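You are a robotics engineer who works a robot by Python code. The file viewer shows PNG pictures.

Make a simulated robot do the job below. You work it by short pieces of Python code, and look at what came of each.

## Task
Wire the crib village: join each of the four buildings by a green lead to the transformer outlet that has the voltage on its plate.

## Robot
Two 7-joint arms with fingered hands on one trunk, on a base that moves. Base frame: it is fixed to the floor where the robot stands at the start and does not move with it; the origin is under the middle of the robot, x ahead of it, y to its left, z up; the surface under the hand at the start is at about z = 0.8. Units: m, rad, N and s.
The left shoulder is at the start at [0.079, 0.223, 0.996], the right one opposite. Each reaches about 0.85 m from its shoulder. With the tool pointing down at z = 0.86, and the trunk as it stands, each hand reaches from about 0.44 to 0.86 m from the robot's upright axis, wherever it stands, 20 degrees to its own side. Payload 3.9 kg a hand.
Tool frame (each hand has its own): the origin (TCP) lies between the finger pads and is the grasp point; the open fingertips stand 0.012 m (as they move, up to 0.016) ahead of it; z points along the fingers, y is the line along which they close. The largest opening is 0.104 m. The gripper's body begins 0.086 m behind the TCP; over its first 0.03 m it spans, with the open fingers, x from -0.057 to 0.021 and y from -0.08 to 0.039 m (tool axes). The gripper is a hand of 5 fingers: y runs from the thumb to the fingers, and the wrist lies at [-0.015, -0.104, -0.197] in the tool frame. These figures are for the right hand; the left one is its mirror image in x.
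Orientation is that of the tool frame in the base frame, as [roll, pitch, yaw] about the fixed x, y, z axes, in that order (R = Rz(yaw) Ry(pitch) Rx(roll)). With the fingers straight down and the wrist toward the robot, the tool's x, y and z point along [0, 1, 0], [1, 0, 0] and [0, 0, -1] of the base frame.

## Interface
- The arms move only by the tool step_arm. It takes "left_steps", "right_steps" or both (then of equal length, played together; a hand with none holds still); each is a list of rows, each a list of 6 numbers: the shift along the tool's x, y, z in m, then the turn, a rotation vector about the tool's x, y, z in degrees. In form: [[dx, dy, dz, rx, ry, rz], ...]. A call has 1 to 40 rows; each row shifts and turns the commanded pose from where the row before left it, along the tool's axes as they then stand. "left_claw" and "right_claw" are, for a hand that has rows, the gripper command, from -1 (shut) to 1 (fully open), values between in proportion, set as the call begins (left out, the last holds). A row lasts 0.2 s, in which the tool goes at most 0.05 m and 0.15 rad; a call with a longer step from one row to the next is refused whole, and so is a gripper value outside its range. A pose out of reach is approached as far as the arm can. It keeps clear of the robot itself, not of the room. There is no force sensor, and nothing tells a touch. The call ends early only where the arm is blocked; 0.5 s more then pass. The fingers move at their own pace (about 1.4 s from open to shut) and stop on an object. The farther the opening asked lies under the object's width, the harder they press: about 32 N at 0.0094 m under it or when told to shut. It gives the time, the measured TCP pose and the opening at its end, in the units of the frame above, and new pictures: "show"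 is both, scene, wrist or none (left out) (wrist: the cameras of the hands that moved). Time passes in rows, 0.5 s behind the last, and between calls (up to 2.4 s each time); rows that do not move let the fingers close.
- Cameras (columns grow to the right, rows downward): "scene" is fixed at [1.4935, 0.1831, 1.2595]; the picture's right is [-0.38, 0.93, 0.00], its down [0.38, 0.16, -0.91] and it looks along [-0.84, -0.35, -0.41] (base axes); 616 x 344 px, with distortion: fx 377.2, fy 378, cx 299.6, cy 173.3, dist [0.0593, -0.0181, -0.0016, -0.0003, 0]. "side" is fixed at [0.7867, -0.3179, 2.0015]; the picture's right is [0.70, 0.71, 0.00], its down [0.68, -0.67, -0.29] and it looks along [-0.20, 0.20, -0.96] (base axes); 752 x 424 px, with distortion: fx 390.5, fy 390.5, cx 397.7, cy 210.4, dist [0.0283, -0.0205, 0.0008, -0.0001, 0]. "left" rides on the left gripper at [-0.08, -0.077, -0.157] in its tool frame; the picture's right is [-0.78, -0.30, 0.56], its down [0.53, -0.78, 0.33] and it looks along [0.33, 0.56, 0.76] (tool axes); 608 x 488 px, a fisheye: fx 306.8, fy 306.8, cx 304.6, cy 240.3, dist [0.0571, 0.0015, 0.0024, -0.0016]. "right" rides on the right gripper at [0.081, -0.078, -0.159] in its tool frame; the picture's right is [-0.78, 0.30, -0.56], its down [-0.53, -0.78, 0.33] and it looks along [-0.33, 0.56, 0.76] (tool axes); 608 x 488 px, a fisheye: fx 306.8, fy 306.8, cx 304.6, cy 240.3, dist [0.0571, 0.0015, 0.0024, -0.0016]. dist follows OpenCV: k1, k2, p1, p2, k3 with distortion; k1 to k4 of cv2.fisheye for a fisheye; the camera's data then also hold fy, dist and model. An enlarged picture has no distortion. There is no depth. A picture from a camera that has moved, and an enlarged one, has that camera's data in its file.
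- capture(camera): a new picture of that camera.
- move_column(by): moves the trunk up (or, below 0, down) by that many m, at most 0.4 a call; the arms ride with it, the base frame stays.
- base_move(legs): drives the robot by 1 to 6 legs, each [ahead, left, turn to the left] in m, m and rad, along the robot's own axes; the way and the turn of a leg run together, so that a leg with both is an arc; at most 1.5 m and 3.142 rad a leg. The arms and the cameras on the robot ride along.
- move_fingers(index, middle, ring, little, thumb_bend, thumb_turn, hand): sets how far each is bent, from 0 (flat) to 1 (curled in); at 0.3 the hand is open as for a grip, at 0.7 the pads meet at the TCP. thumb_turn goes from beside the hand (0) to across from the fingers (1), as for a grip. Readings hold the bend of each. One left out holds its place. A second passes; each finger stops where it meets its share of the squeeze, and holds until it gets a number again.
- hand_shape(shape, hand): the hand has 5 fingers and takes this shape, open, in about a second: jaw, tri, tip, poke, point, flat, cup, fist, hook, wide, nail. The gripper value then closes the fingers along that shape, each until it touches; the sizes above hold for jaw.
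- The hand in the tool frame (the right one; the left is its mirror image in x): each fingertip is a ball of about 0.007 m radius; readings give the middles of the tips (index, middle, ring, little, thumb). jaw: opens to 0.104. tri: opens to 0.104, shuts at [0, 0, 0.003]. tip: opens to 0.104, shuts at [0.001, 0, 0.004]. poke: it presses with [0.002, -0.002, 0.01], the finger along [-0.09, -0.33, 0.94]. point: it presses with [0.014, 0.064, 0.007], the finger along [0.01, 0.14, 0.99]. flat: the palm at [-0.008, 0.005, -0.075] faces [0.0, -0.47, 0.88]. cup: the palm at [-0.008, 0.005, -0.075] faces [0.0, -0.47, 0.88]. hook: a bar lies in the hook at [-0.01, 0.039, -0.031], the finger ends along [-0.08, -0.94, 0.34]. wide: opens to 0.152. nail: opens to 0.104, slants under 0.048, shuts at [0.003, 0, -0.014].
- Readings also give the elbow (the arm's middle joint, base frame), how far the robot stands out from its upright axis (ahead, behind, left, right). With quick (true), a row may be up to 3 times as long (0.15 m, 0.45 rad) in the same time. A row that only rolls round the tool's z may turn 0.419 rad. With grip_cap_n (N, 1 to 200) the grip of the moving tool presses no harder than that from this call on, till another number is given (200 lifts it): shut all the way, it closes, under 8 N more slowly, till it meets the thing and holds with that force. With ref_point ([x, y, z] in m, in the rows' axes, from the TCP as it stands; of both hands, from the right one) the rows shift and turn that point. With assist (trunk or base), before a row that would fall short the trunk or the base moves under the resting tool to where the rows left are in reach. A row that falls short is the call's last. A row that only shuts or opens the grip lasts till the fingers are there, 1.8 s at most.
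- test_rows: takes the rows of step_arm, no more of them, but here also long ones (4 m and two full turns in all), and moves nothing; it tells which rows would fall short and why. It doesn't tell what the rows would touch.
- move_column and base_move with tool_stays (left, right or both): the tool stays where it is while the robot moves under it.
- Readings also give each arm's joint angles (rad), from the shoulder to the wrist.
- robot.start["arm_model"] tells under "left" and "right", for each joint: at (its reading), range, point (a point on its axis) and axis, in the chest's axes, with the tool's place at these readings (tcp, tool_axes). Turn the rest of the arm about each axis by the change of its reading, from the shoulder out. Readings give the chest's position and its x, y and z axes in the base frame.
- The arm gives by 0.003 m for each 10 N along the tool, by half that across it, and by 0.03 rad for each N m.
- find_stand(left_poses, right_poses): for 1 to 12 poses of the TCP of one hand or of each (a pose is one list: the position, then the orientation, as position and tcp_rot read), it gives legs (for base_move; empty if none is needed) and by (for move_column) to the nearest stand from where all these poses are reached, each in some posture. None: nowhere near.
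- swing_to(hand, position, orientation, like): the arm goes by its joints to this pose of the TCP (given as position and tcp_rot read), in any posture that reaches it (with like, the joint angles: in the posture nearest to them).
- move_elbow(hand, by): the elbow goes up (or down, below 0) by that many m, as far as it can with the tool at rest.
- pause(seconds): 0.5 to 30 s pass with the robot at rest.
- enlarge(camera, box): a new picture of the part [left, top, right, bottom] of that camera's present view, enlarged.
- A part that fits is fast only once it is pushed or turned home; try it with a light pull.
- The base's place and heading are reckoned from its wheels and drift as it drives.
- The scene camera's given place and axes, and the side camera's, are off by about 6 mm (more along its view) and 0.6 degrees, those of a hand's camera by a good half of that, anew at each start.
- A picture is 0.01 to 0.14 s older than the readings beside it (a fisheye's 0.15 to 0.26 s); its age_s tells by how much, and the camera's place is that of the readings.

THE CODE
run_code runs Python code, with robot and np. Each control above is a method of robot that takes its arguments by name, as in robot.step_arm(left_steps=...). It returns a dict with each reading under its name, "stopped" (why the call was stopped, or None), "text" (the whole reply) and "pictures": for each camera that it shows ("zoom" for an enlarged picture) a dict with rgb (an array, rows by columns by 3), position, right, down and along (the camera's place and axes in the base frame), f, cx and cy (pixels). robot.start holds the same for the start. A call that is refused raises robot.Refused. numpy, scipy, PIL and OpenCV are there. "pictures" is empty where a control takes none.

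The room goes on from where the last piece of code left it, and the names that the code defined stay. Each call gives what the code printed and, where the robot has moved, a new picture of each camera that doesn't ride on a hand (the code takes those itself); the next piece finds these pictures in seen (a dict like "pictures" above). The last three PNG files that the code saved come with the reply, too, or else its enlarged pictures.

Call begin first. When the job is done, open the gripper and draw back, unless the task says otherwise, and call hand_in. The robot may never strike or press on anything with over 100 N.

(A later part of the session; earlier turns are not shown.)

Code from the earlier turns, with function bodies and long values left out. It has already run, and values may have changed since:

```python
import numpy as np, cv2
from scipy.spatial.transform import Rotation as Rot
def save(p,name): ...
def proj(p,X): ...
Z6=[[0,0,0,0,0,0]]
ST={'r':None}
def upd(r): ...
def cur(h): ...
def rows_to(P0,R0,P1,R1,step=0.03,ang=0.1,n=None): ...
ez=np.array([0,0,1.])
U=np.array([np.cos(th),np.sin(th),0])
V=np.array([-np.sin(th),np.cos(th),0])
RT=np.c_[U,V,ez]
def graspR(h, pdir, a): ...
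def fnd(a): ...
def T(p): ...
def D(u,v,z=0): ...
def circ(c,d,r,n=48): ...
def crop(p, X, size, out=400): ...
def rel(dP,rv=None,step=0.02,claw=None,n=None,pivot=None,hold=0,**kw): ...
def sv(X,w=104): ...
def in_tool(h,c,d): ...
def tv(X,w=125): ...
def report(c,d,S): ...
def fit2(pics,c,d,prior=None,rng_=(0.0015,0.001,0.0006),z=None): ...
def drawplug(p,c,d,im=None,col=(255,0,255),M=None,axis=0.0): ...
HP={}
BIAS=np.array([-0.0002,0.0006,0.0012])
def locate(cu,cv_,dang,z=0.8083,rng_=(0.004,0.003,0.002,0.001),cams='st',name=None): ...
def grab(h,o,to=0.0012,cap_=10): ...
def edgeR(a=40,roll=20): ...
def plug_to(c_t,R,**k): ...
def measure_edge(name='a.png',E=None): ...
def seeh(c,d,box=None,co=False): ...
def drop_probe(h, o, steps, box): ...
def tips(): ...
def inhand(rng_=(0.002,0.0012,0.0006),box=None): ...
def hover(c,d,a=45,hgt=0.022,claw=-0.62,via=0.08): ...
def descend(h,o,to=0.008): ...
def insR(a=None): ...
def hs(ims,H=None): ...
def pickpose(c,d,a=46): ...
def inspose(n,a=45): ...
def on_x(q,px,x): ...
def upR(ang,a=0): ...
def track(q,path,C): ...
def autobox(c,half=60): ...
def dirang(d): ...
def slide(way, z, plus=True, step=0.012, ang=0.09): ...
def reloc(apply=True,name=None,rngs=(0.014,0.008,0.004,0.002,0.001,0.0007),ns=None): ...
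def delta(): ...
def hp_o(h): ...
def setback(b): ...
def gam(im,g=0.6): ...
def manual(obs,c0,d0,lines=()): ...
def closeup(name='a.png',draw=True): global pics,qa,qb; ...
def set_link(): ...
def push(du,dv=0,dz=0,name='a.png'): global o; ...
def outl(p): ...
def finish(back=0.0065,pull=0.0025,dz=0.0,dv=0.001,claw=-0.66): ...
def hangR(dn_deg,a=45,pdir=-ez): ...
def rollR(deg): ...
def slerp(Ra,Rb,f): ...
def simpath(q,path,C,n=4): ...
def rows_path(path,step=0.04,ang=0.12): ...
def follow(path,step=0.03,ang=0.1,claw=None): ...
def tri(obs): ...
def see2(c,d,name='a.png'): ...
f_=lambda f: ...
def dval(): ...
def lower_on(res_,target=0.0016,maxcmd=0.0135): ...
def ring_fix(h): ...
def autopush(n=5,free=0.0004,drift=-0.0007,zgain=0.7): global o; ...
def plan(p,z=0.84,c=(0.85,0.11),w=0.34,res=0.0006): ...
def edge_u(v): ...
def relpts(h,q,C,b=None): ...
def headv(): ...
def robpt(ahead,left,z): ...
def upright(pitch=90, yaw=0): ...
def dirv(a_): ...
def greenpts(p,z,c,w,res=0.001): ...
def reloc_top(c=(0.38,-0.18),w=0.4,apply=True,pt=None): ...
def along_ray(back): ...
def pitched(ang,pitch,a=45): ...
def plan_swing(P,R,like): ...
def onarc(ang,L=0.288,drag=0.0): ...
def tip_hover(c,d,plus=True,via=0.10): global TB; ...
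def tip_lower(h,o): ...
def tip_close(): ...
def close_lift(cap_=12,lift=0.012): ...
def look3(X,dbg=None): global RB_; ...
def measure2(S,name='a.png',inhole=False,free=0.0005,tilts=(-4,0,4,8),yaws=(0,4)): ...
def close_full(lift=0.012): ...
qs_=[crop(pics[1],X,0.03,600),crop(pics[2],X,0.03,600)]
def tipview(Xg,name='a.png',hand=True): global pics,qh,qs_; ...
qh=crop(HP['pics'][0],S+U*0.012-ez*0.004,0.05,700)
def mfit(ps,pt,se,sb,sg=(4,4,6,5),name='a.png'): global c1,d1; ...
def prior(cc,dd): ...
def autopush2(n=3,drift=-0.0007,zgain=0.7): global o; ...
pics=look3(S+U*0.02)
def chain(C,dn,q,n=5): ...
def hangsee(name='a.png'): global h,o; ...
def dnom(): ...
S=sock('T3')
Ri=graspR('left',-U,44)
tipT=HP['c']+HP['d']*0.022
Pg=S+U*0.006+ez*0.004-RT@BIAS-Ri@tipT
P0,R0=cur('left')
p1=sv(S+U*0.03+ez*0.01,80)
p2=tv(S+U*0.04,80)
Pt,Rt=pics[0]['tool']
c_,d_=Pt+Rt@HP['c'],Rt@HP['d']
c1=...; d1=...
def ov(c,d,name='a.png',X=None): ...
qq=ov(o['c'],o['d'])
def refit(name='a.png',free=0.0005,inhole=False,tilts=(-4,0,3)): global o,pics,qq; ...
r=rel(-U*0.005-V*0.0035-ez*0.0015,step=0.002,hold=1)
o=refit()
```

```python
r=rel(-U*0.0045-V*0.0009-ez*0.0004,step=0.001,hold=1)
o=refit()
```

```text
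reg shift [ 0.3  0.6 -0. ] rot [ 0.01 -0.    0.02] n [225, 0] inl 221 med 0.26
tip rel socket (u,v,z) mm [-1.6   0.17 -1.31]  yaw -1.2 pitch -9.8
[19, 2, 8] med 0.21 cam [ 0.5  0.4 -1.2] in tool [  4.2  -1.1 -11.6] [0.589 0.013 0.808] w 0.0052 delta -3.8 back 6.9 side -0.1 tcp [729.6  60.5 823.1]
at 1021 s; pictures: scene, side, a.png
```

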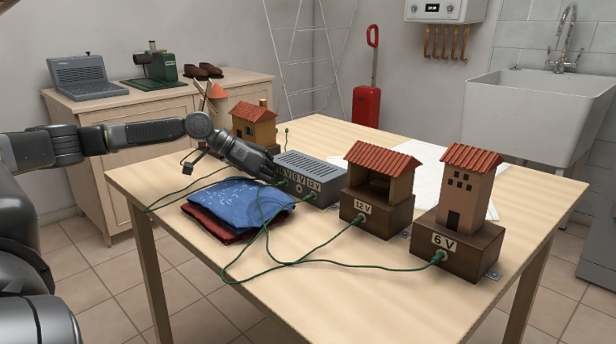

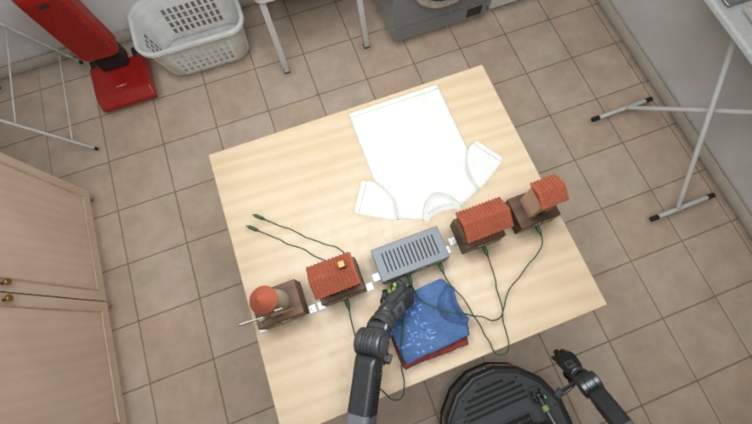

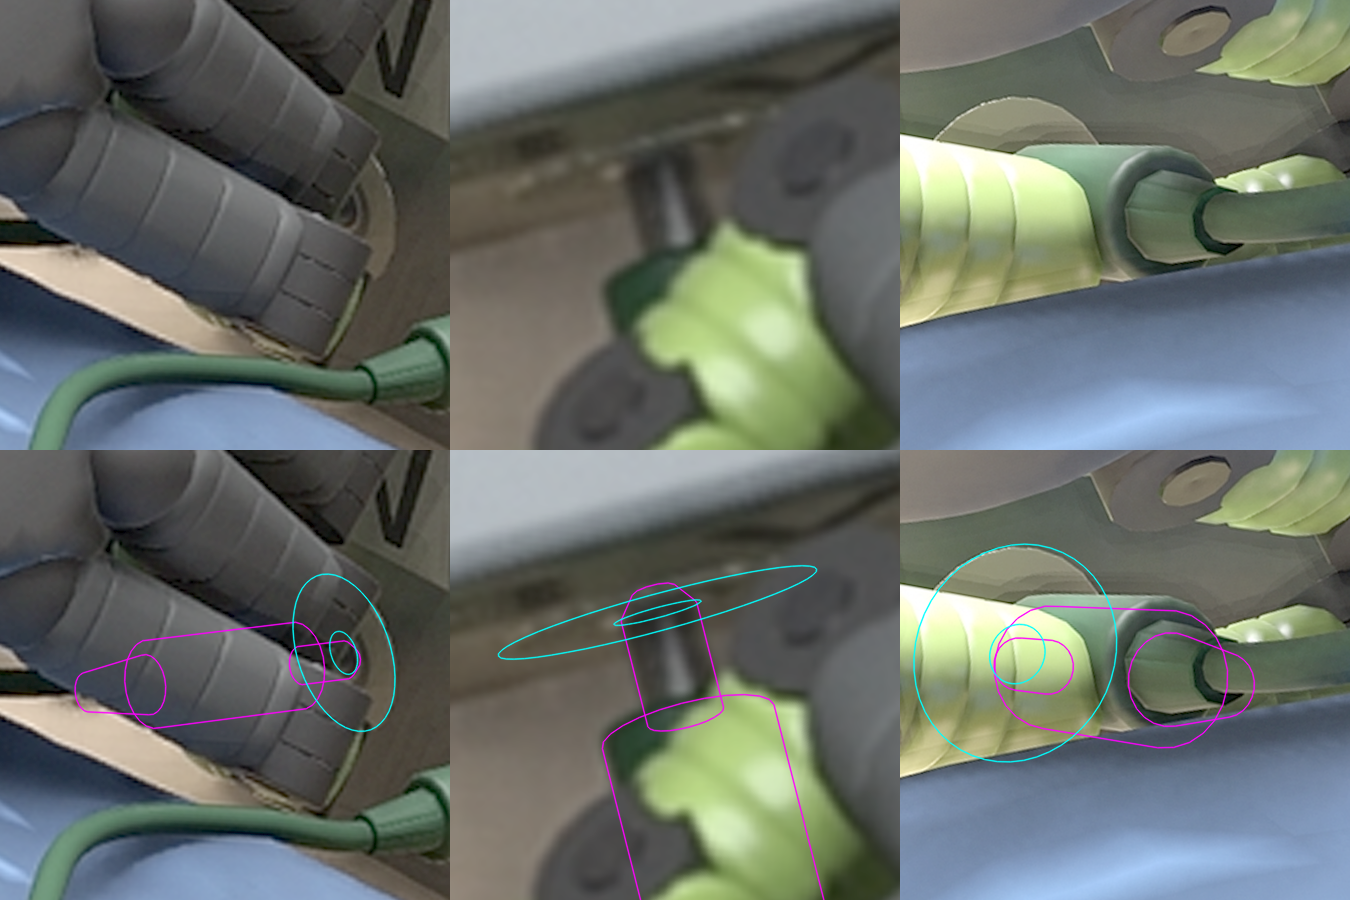

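```python
P0,R0=cur('left'); rows=rows_to(P0,R0,P0-U*0.0015-ez*0.0005-V*0.0002,R0,0.001,0.08)
rows+=rows_to(P0,R0,P0-U*0.0015-ez*0.003-V*0.0002,R0,0.001,0.08)+Z6
r=upd(robot.step_arm(left_steps=rows))
o=refit(free=0.0002,inhole=True,tilts=(0,4,8)); print(np.array(r['left_fingertips'])[[0,4]].tolist())
```

```text
reg shift [ 0.9  0.5 -0.8] rot [ 0.01 -0.02 -0.02] n [235, 0] inl 229 med 0.31
tip rel socket (u,v,z) mm [-2.29  0.92  0.97]  yaw -6.0 pitch -6.5
[8, 2, 7] med 1.14 cam [ 0.1 -0.  -0.2] in tool [  4.   -1.  -14.5] [0.629 0.098 0.771] w 0.0 delta -5.2 back 4.8 side -0.6 tcp [727.2  59.7 821.3]
[[-0.0042, 0.0021, -0.0145], [-0.0019, -0.0052, -0.0153]]
at 1022 s; pictures: scene, side, a.png
```

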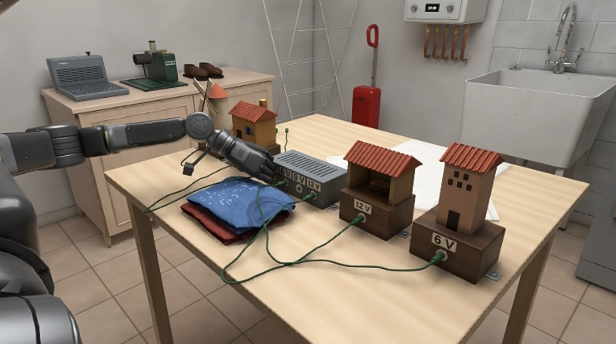

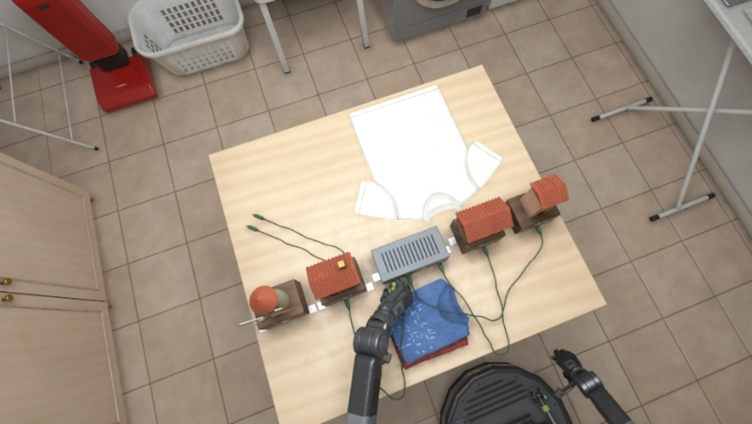

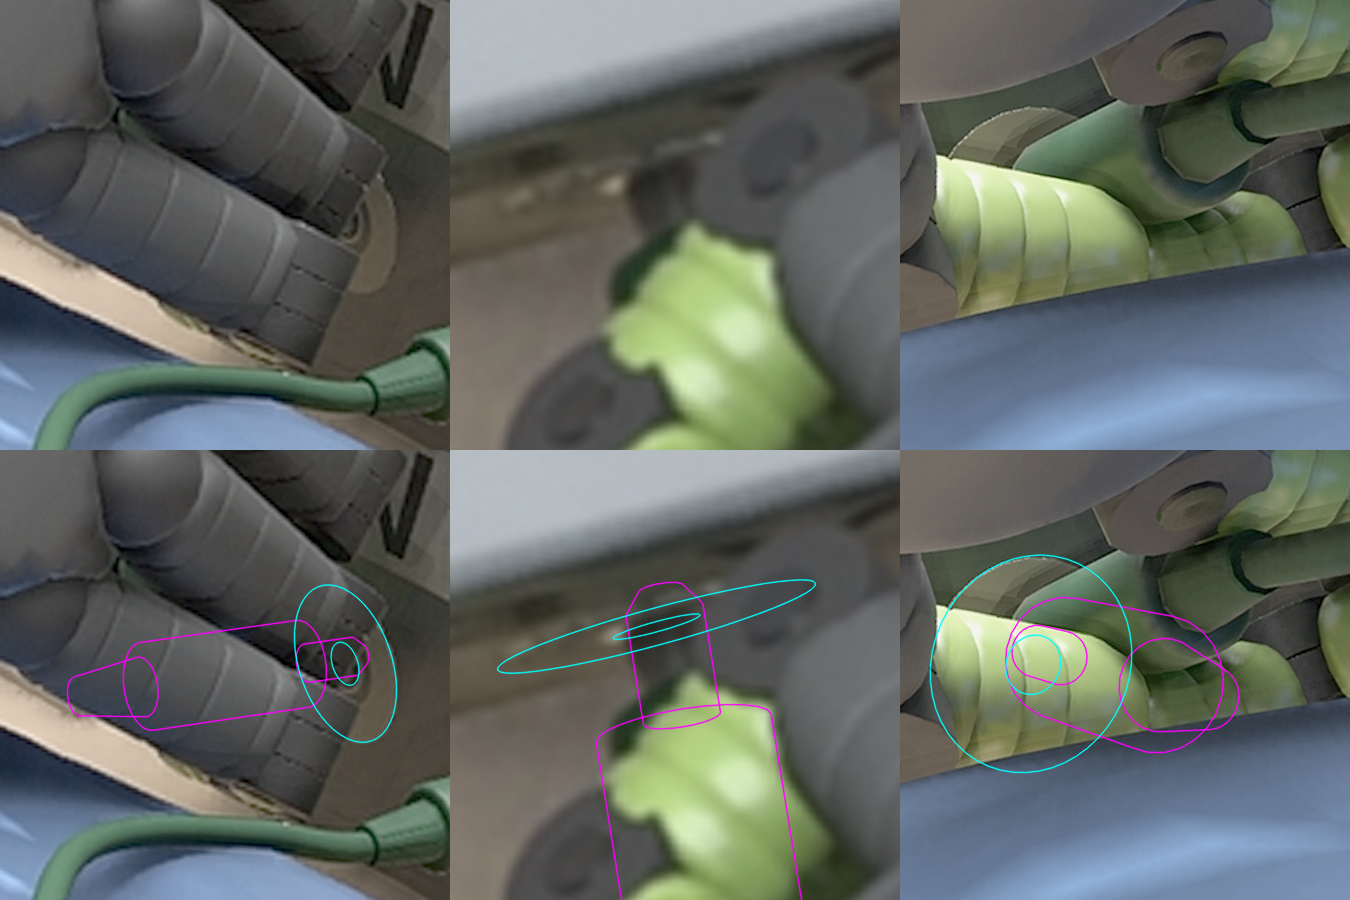

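```python
r=upd(robot.step_arm(left_steps=Z6,left_claw=-0.72,grip_cap_n=5)); r=upd(robot.pause(seconds=0.5)); print(r['left_grip_width'],np.array(r['left_fingertips'])[[0,4]].tolist())
pics=look3(S+U*0.02)
qq=ov(S+U*0.02+ez*0.004,D(-1,0)*np.cos(0.2)-ez*np.sin(0.2))
p1=sv(S+U*0.1+ez*0.01,170); p2=tv(S+U*0.1,180); save(hs([p1,p2],420),'b.png')
```

```text
0.0153 [[-0.0046, 0.015, -0.014], [-0.0011, -0.0153, -0.0147]]
reg shift [0.6 1.  0.2] rot [0.03 0.01 0.  ] n [191, 0] inl 187 med 0.28
at 1024 s; pictures: scene, side, a.png, b.png
```

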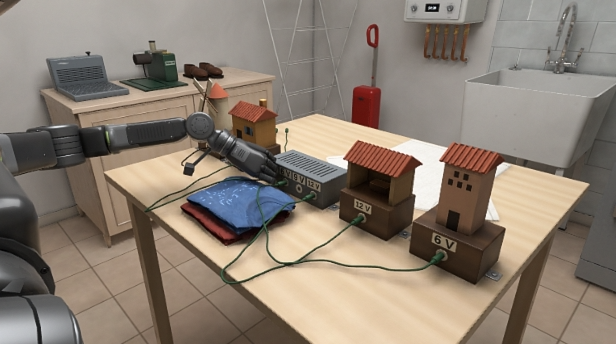

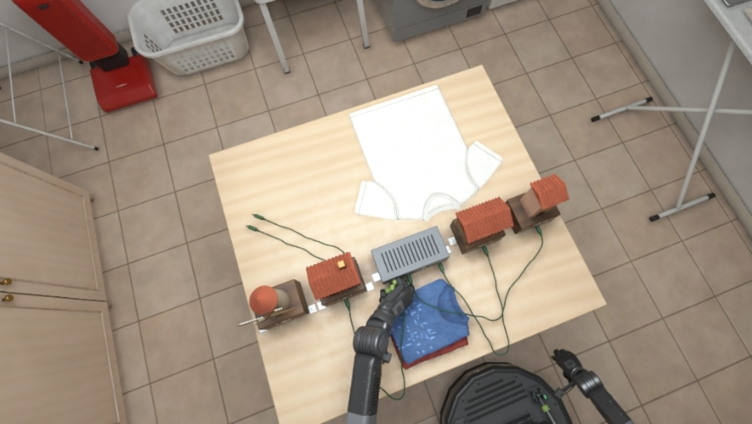

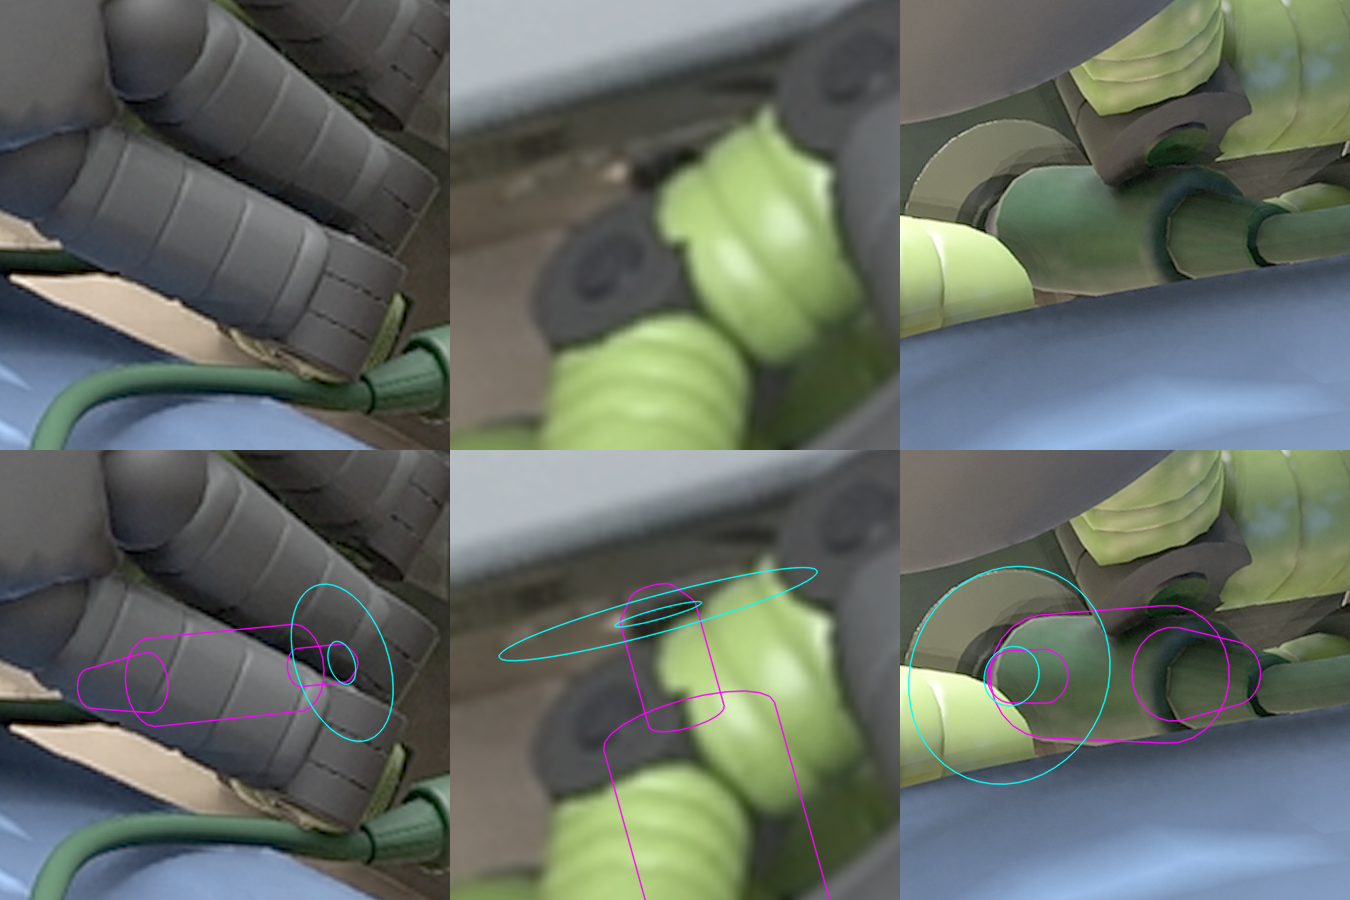

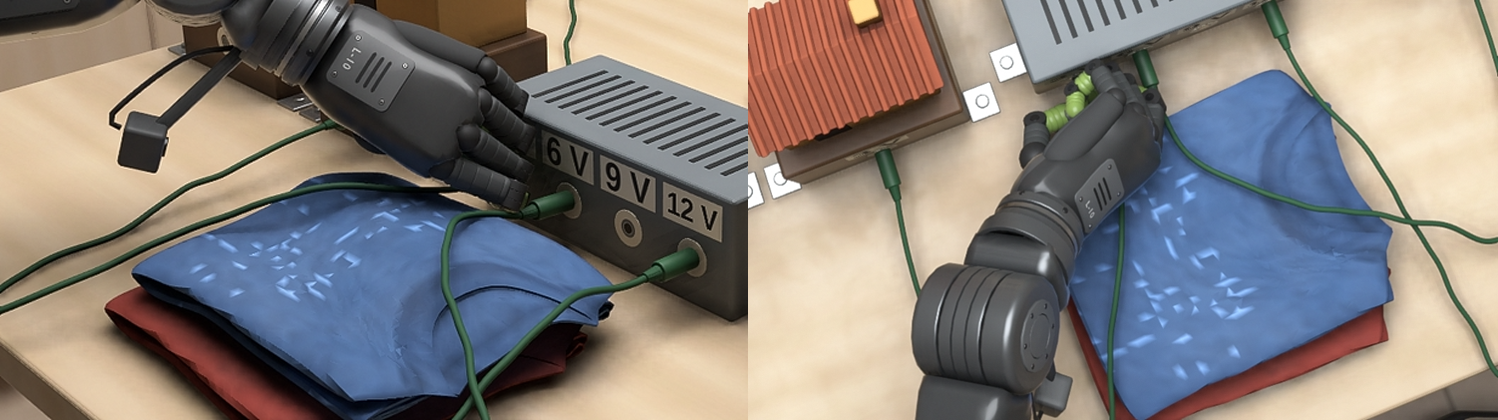

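```python
def fit_hooked(c0,d0,h=None,depth=0.0018):
    h=pics[0] if h is None else h; best=None
    for yw in (-2,0,2):
      for pt_ in (-2,0,2):
        d_=Rot.from_rotvec(ez*np.radians(yw)+V*np.radians(pt_)).apply(d0); c_=S-U*depth-d_*0.022
        def prior(cc,dd):
            m=cc+dd*(((S-cc)@U)/(dd@U))-S; return np.r_[m@V/0.0003,m[2]/0.0003,((cc+dd*0.022-S)@U+depth)/0.0007,(dd-d0)/0.1]
        k=fit2([h],c_,d_,prior=prior,rng_=(0.0015,0.001,0.0006)); sc=k['n'][0]-6*k['med']
        if best is None or sc>best[0]: best=(sc,k)
    k=best[1]; k['e']=report(k['c'],k['d'],S); HP['c'],HP['d']=in_tool(h,k['c'],k['d']); print(k['n'],k['med'],(HP['c']*1000).round(1),HP['d'].round(3),delta(),dnom()); return k
c1,d1=manual([(qq[2],-0.013,(305,232),4),(qq[2],-0.0235,(375,235),4),(qq[1],0.020,tuple(proj(qq[1],S)),3),(qq[2],0.020,tuple(proj(qq[2],S)),3)],S+U*0.02+ez*0.003,-U)
report(c1,d1,S)
o=fit_hooked(c1,d1); qq=ov(o['c'],o['d'])
```

```text
res [-0.5  0.1  0.4 -0.   0.   0.   0.  -0.   0.1  0.4  0.1]
tip rel socket (u,v,z) mm [-1.96 -0.18 -0.32]  yaw 5.5 pitch -9.5
tip rel socket (u,v,z) mm [-2.25 -0.29 -0.28]  yaw 5.4 pitch -9.2
[15] 0.3947626295938961 [  3.7   2.6 -15.6] [ 0.594 -0.098  0.798] delta -6.0 back 2.6 side -2.7 -5.824967996134684
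at 1024 s; pictures: a.png
```

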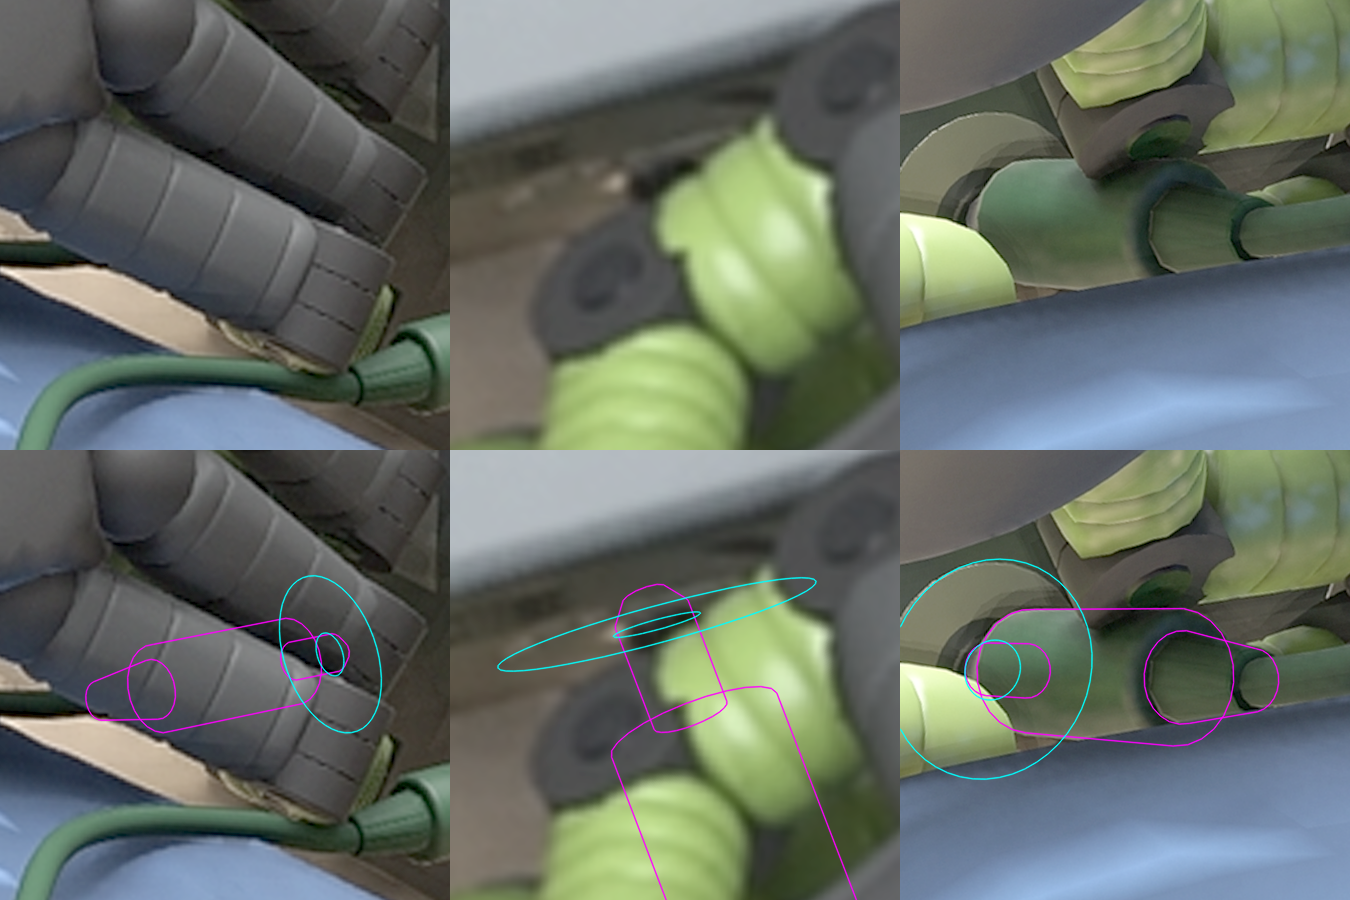

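```python
P0,R0=cur('left'); rows=rows_to(P0,R0,P0+ez*0.003+V*0.0012+U*0.0007,R0,0.0015,0.08)
rows+=rows_to(P0,R0,P0+ez*0.005+V*0.0008+U*0.0013,R0,0.0015,0.08)+Z6
r=upd(robot.step_arm(left_steps=rows))
pics=look3(S+U*0.02); o=fit_hooked(o['c'],o['d']); qq=ov(o['c'],o['d']); print(np.array(r['left_fingertips'])[[0,4]].tolist())
```

```text
reg shift [-0.1  1.3  0.5] rot [0.02 0.   0.01] n [260, 0] inl 259 med 0.31
tip rel socket (u,v,z) mm [-2.25 -0.14 -0.27]  yaw 2.6 pitch -14.9
[23] 0.09886435318817612 [  0.9  -0.6 -10.1] [ 0.514 -0.05   0.856] delta -1.1 back 5.6 side 0.5 -0.8852114706470504
[[-0.0046, 0.015, -0.014], [-0.0011, -0.0153, -0.0147]]
at 1026 s; pictures: scene, side, a.png
```

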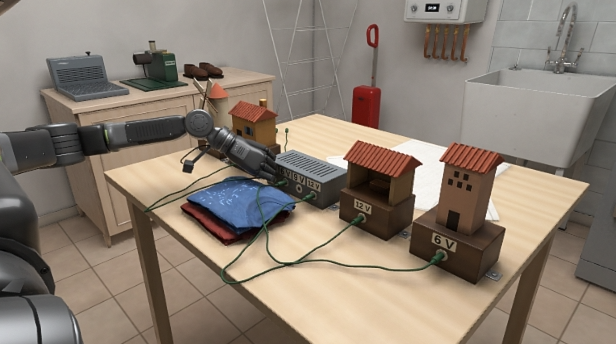

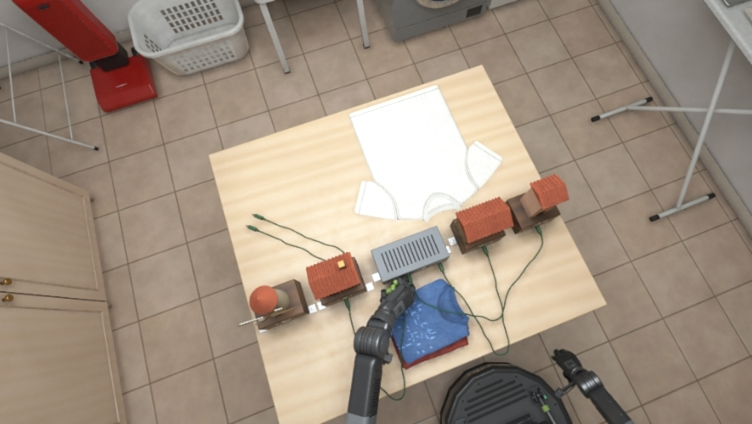

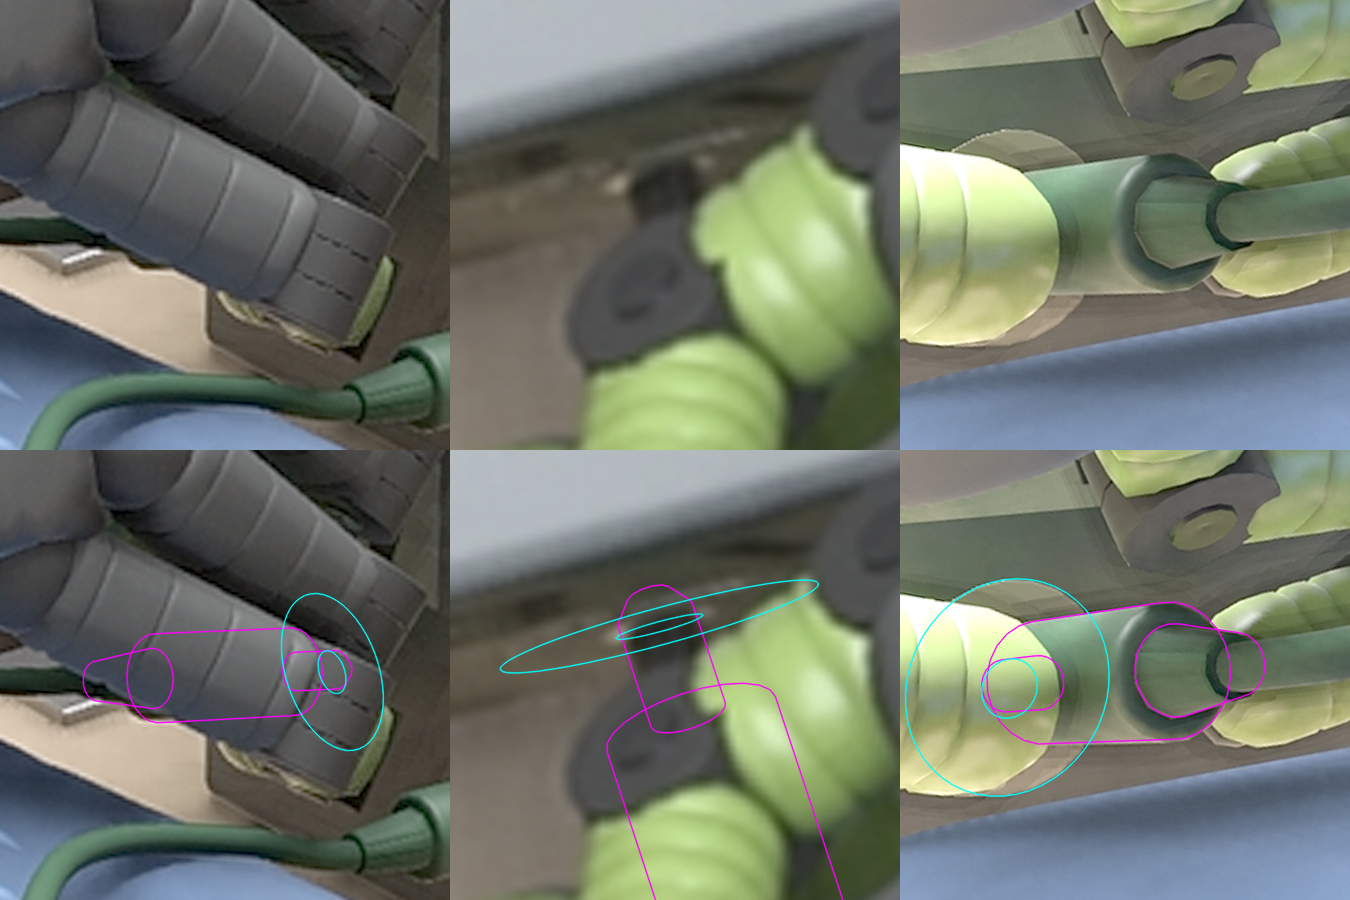

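```python
r=rel(ez*0.0036-U*0.0005,step=0.0015,hold=1)
pics=look3(S+U*0.02); o=fit_hooked(o['c'],o['d']); qq=ov(o['c'],o['d']); print(np.array(r['left_fingertips'])[[0,4]].tolist())
```

```text
reg shift [-0.2  1.5 -1.4] rot [ 0.01 -0.06  0.06] n [256, 9] inl 261 med 0.31
tip rel socket (u,v,z) mm [-2.16 -0.14 -0.39]  yaw 2.5 pitch -14.9
[22] 0.07597896322401276 [-0.9 -0.9 -8.8] [ 0.515 -0.047  0.856] delta 1.2 back 5.7 side 0.7 1.3818186570958841
[[-0.0046, 0.015, -0.014], [-0.0011, -0.0153, -0.0147]]
at 1027 s; pictures: scene, side, a.png
```

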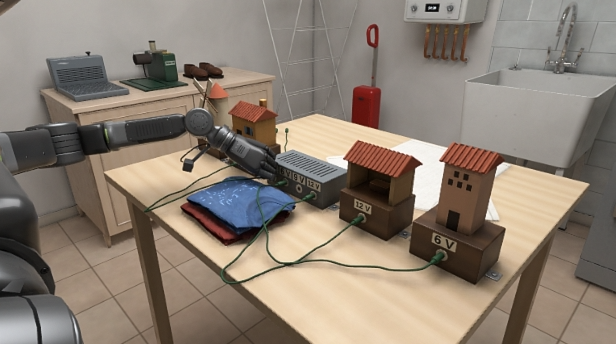

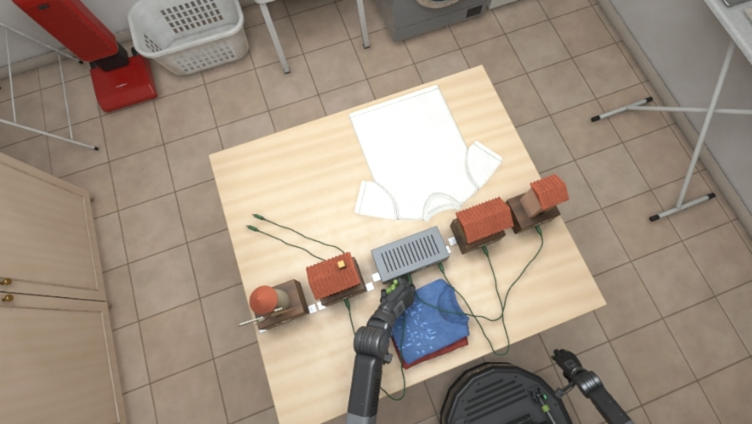

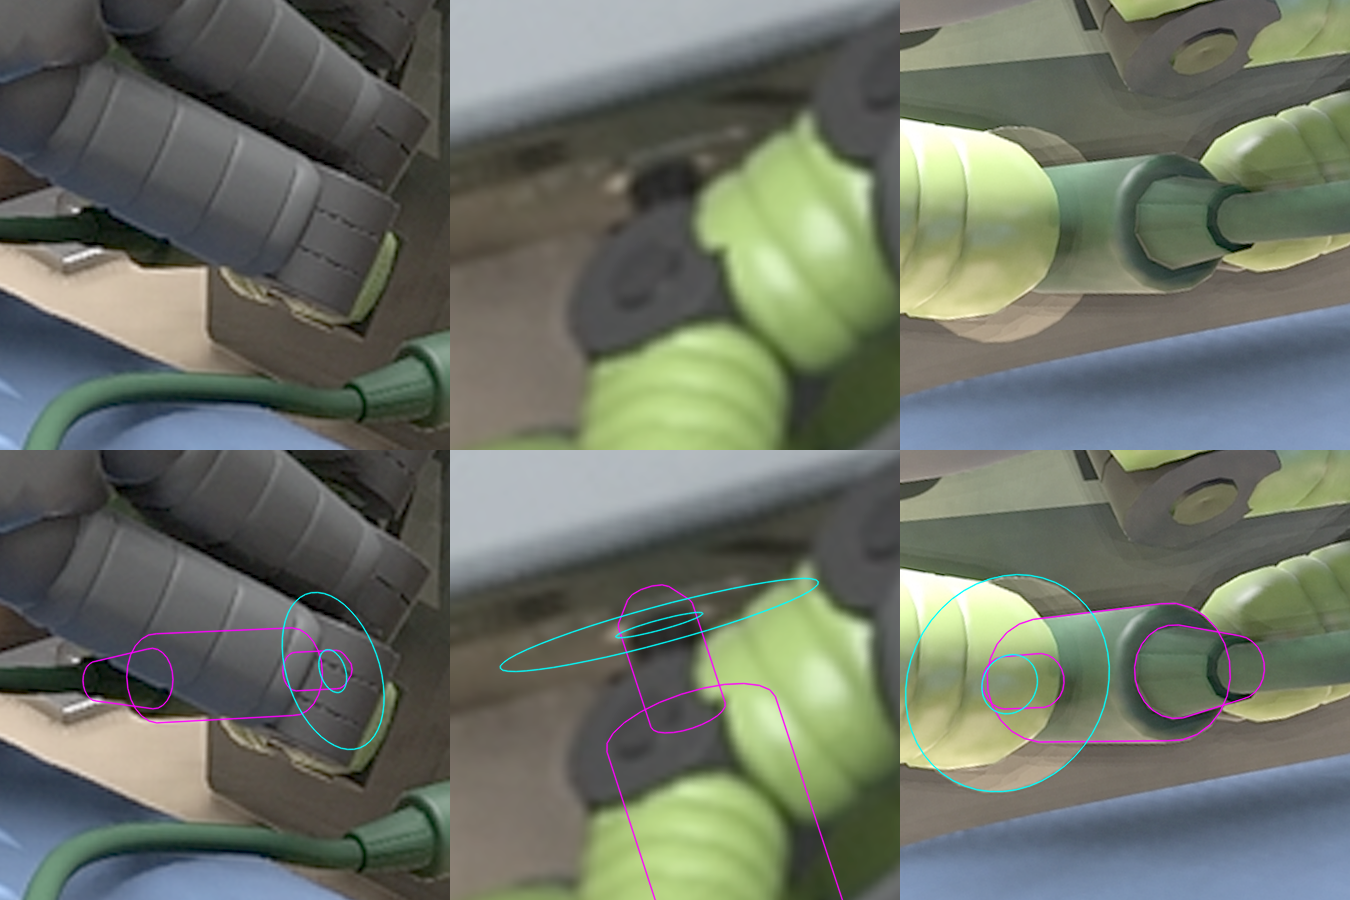

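```python
r=rel(ez*0.0012,step=0.0015,hold=1)
pics=look3(S+U*0.02); o=fit_hooked(o['c'],o['d'])
r=upd(robot.step_arm(left_steps=Z6,left_claw=-1,grip_cap_n=5)); r=upd(robot.pause(seconds=0.5))
r=upd(robot.step_arm(left_steps=Z6,left_claw=-1,grip_cap_n=200)); print(r['left_grip_width'],np.array(r['left_fingertips'])[[0,4]].tolist())
pics=look3(S+U*0.02); o=fit_hooked(o['c'],o['d']); qq=ov(o['c'],o['d'])
```

```text
reg shift [ 0.4  1.  -0.6] rot [-0.04 -0.03  0.01] n [270, 12] inl 279 med 0.31
tip rel socket (u,v,z) mm [-2.04 -0.1  -0.37]  yaw 2.4 pitch -14.9
[21] 0.06479856886722507 [-1.7 -1.  -7.9] [ 0.516 -0.046  0.856] delta 2.3 back 6.2 side 0.9 2.4879110500109207
0.0056 [[-0.0031, 0.0102, -0.0128], [-0.0024, -0.0121, -0.0145]]
reg shift [0.  0.7 0.3] rot [-0.03 -0.01 -0.  ] n [289, 11] inl 297 med 0.29
tip rel socket (u,v,z) mm [-1.98 -0.03 -0.81]  yaw 0.7 pitch -14.4
[17] 0.2834635129458822 [-3.  -1.5 -6.7] [ 0.523 -0.018  0.852] delta 3.9 back 5.8 side 0.5 4.31118573521363
at 1030 s; pictures: scene, side, a.png
```

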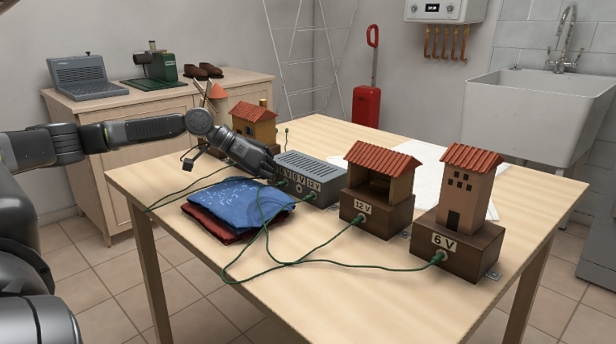

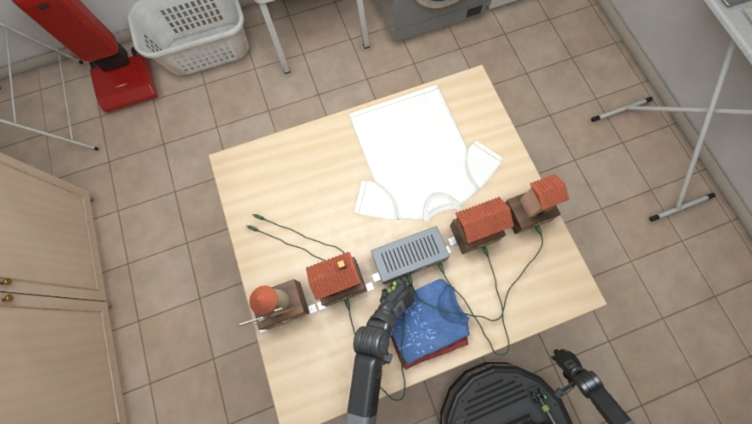

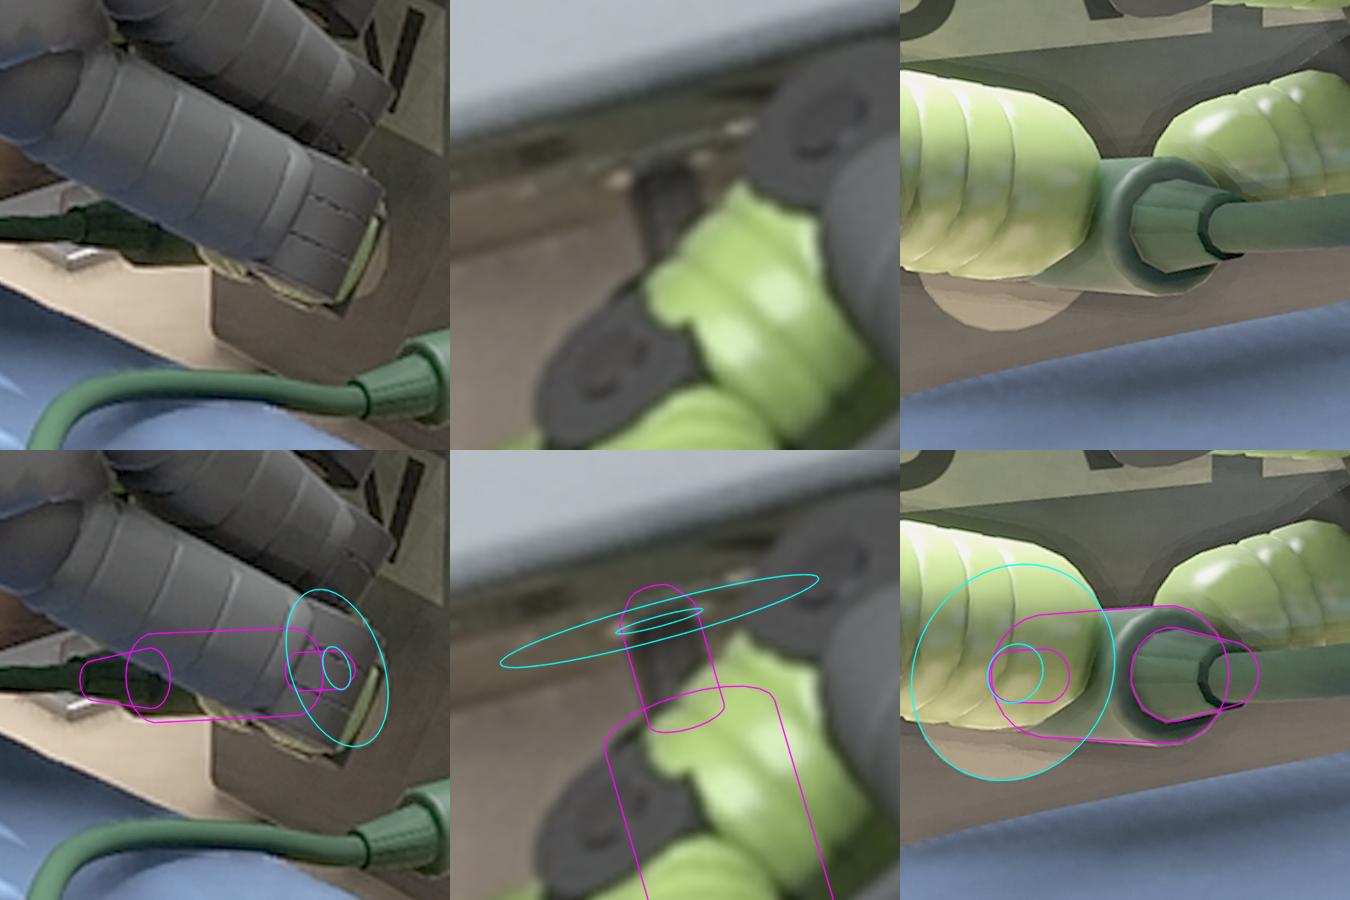

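```python
r=rel(-ez*0.005-U*0.0008,step=0.001,hold=1)
pics=look3(S+U*0.02); d0=Rot.from_rotvec(V*np.radians(8)).apply(o['d']); o=fit_hooked(o['c'],d0); qq=ov(o['c'],o['d']); print(r['left_grip_width'],np.array(r['left_fingertips'])[[0,4]].tolist(),T(pics[0]['tool'][0]))
```

```text
reg shift [0.2 1.1 0.2] rot [-0.01 -0.01  0.03] n [257, 2] inl 253 med 0.33
tip rel socket (u,v,z) mm [-1.88 -0.08 -0.23]  yaw -0.2 pitch -2.9
[13] 0.21123991742344297 [-3.5 -2.6 -7.3] [ 0.681 -0.003  0.733] delta 4.5 back 4.5 side 0.8 5.453959925341011
0.0044 [[-0.0041, 0.0086, -0.013], [-0.0024, -0.0121, -0.0145]] [0.7275 0.0625 0.8289]
at 1031 s; pictures: scene, side, a.png
```

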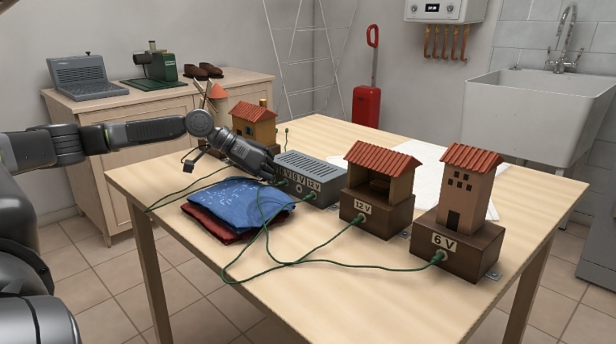

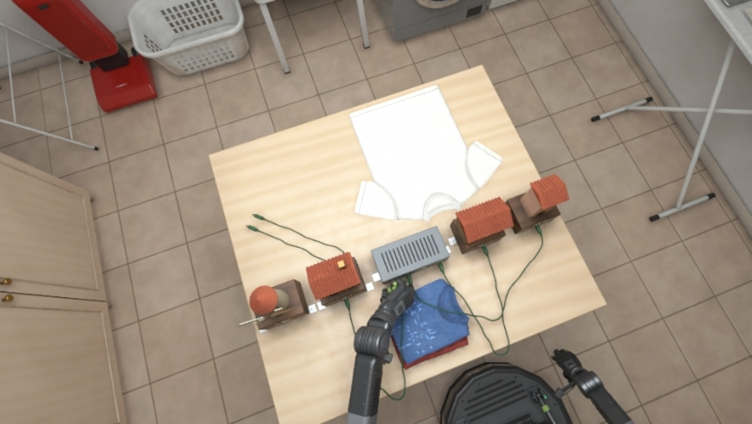

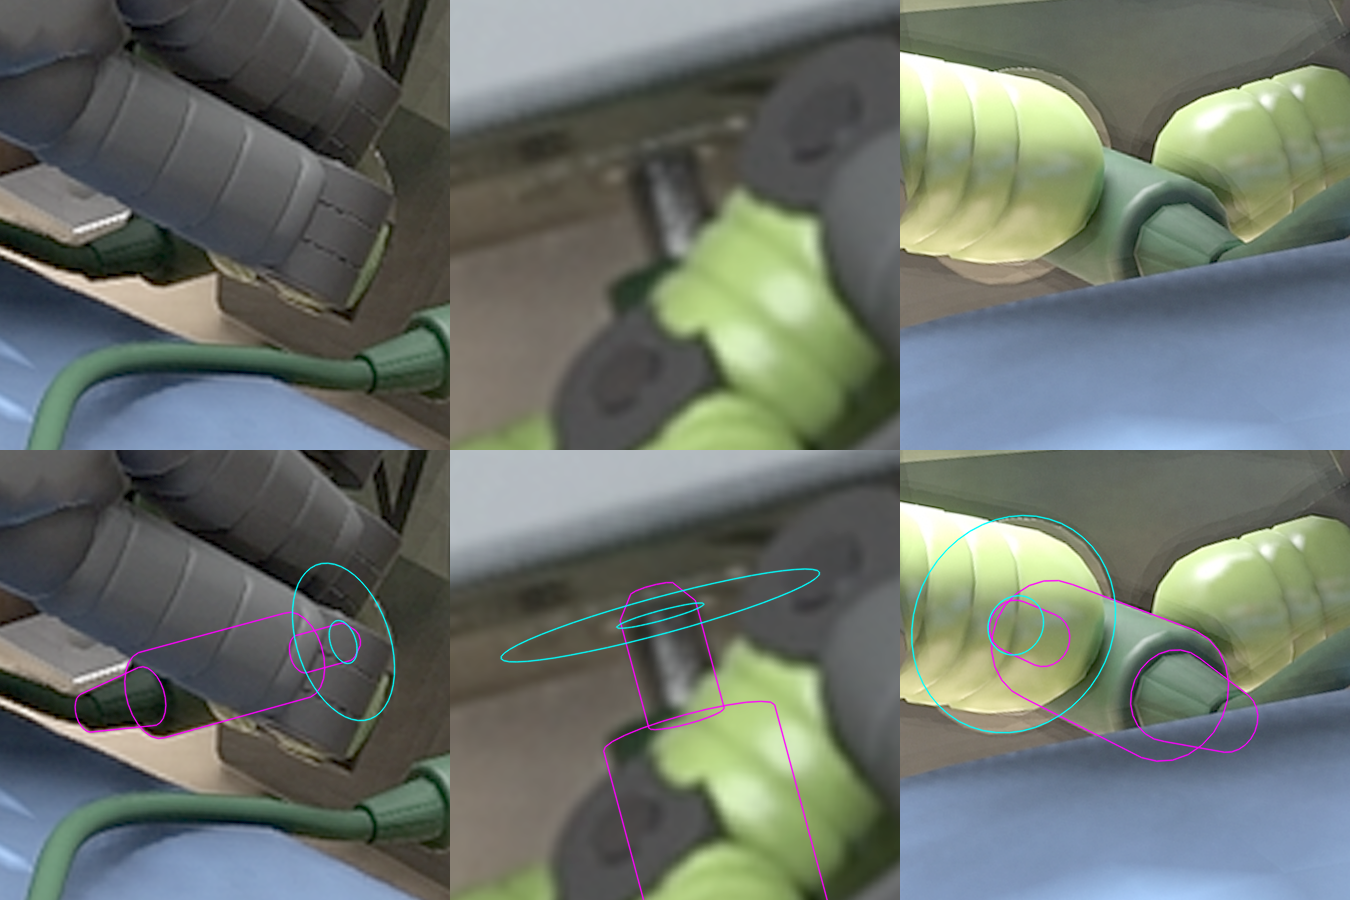

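```python
r=rel(-U*0.003-ez*0.0009-V*0.0005,step=0.001,hold=1)
o=refit(free=0.0002,inhole=True,tilts=(-2,2)); print(np.array(r['left_fingertips'])[[0,4]].tolist())
```

```text
reg shift [ 0.5  0.8 -0.5] rot [-0.03 -0.04  0.03] n [260, 3] inl 255 med 0.30
tip rel socket (u,v,z) mm [-3.08  0.26 -0.47]  yaw -1.8 pitch -2.8
[13, 4, 6] med 0.34 cam [-0.   0.   0.1] in tool [-3.5 -2.6 -6.9] [0.683 0.025 0.73 ] w 0.0035 delta 4.5 back 4.9 side 1.2 tcp [726.6  62.2 828.8]
[[-0.0041, 0.0086, -0.013], [-0.003, -0.0114, -0.0141]]
at 1033 s; pictures: scene, side, a.png
```

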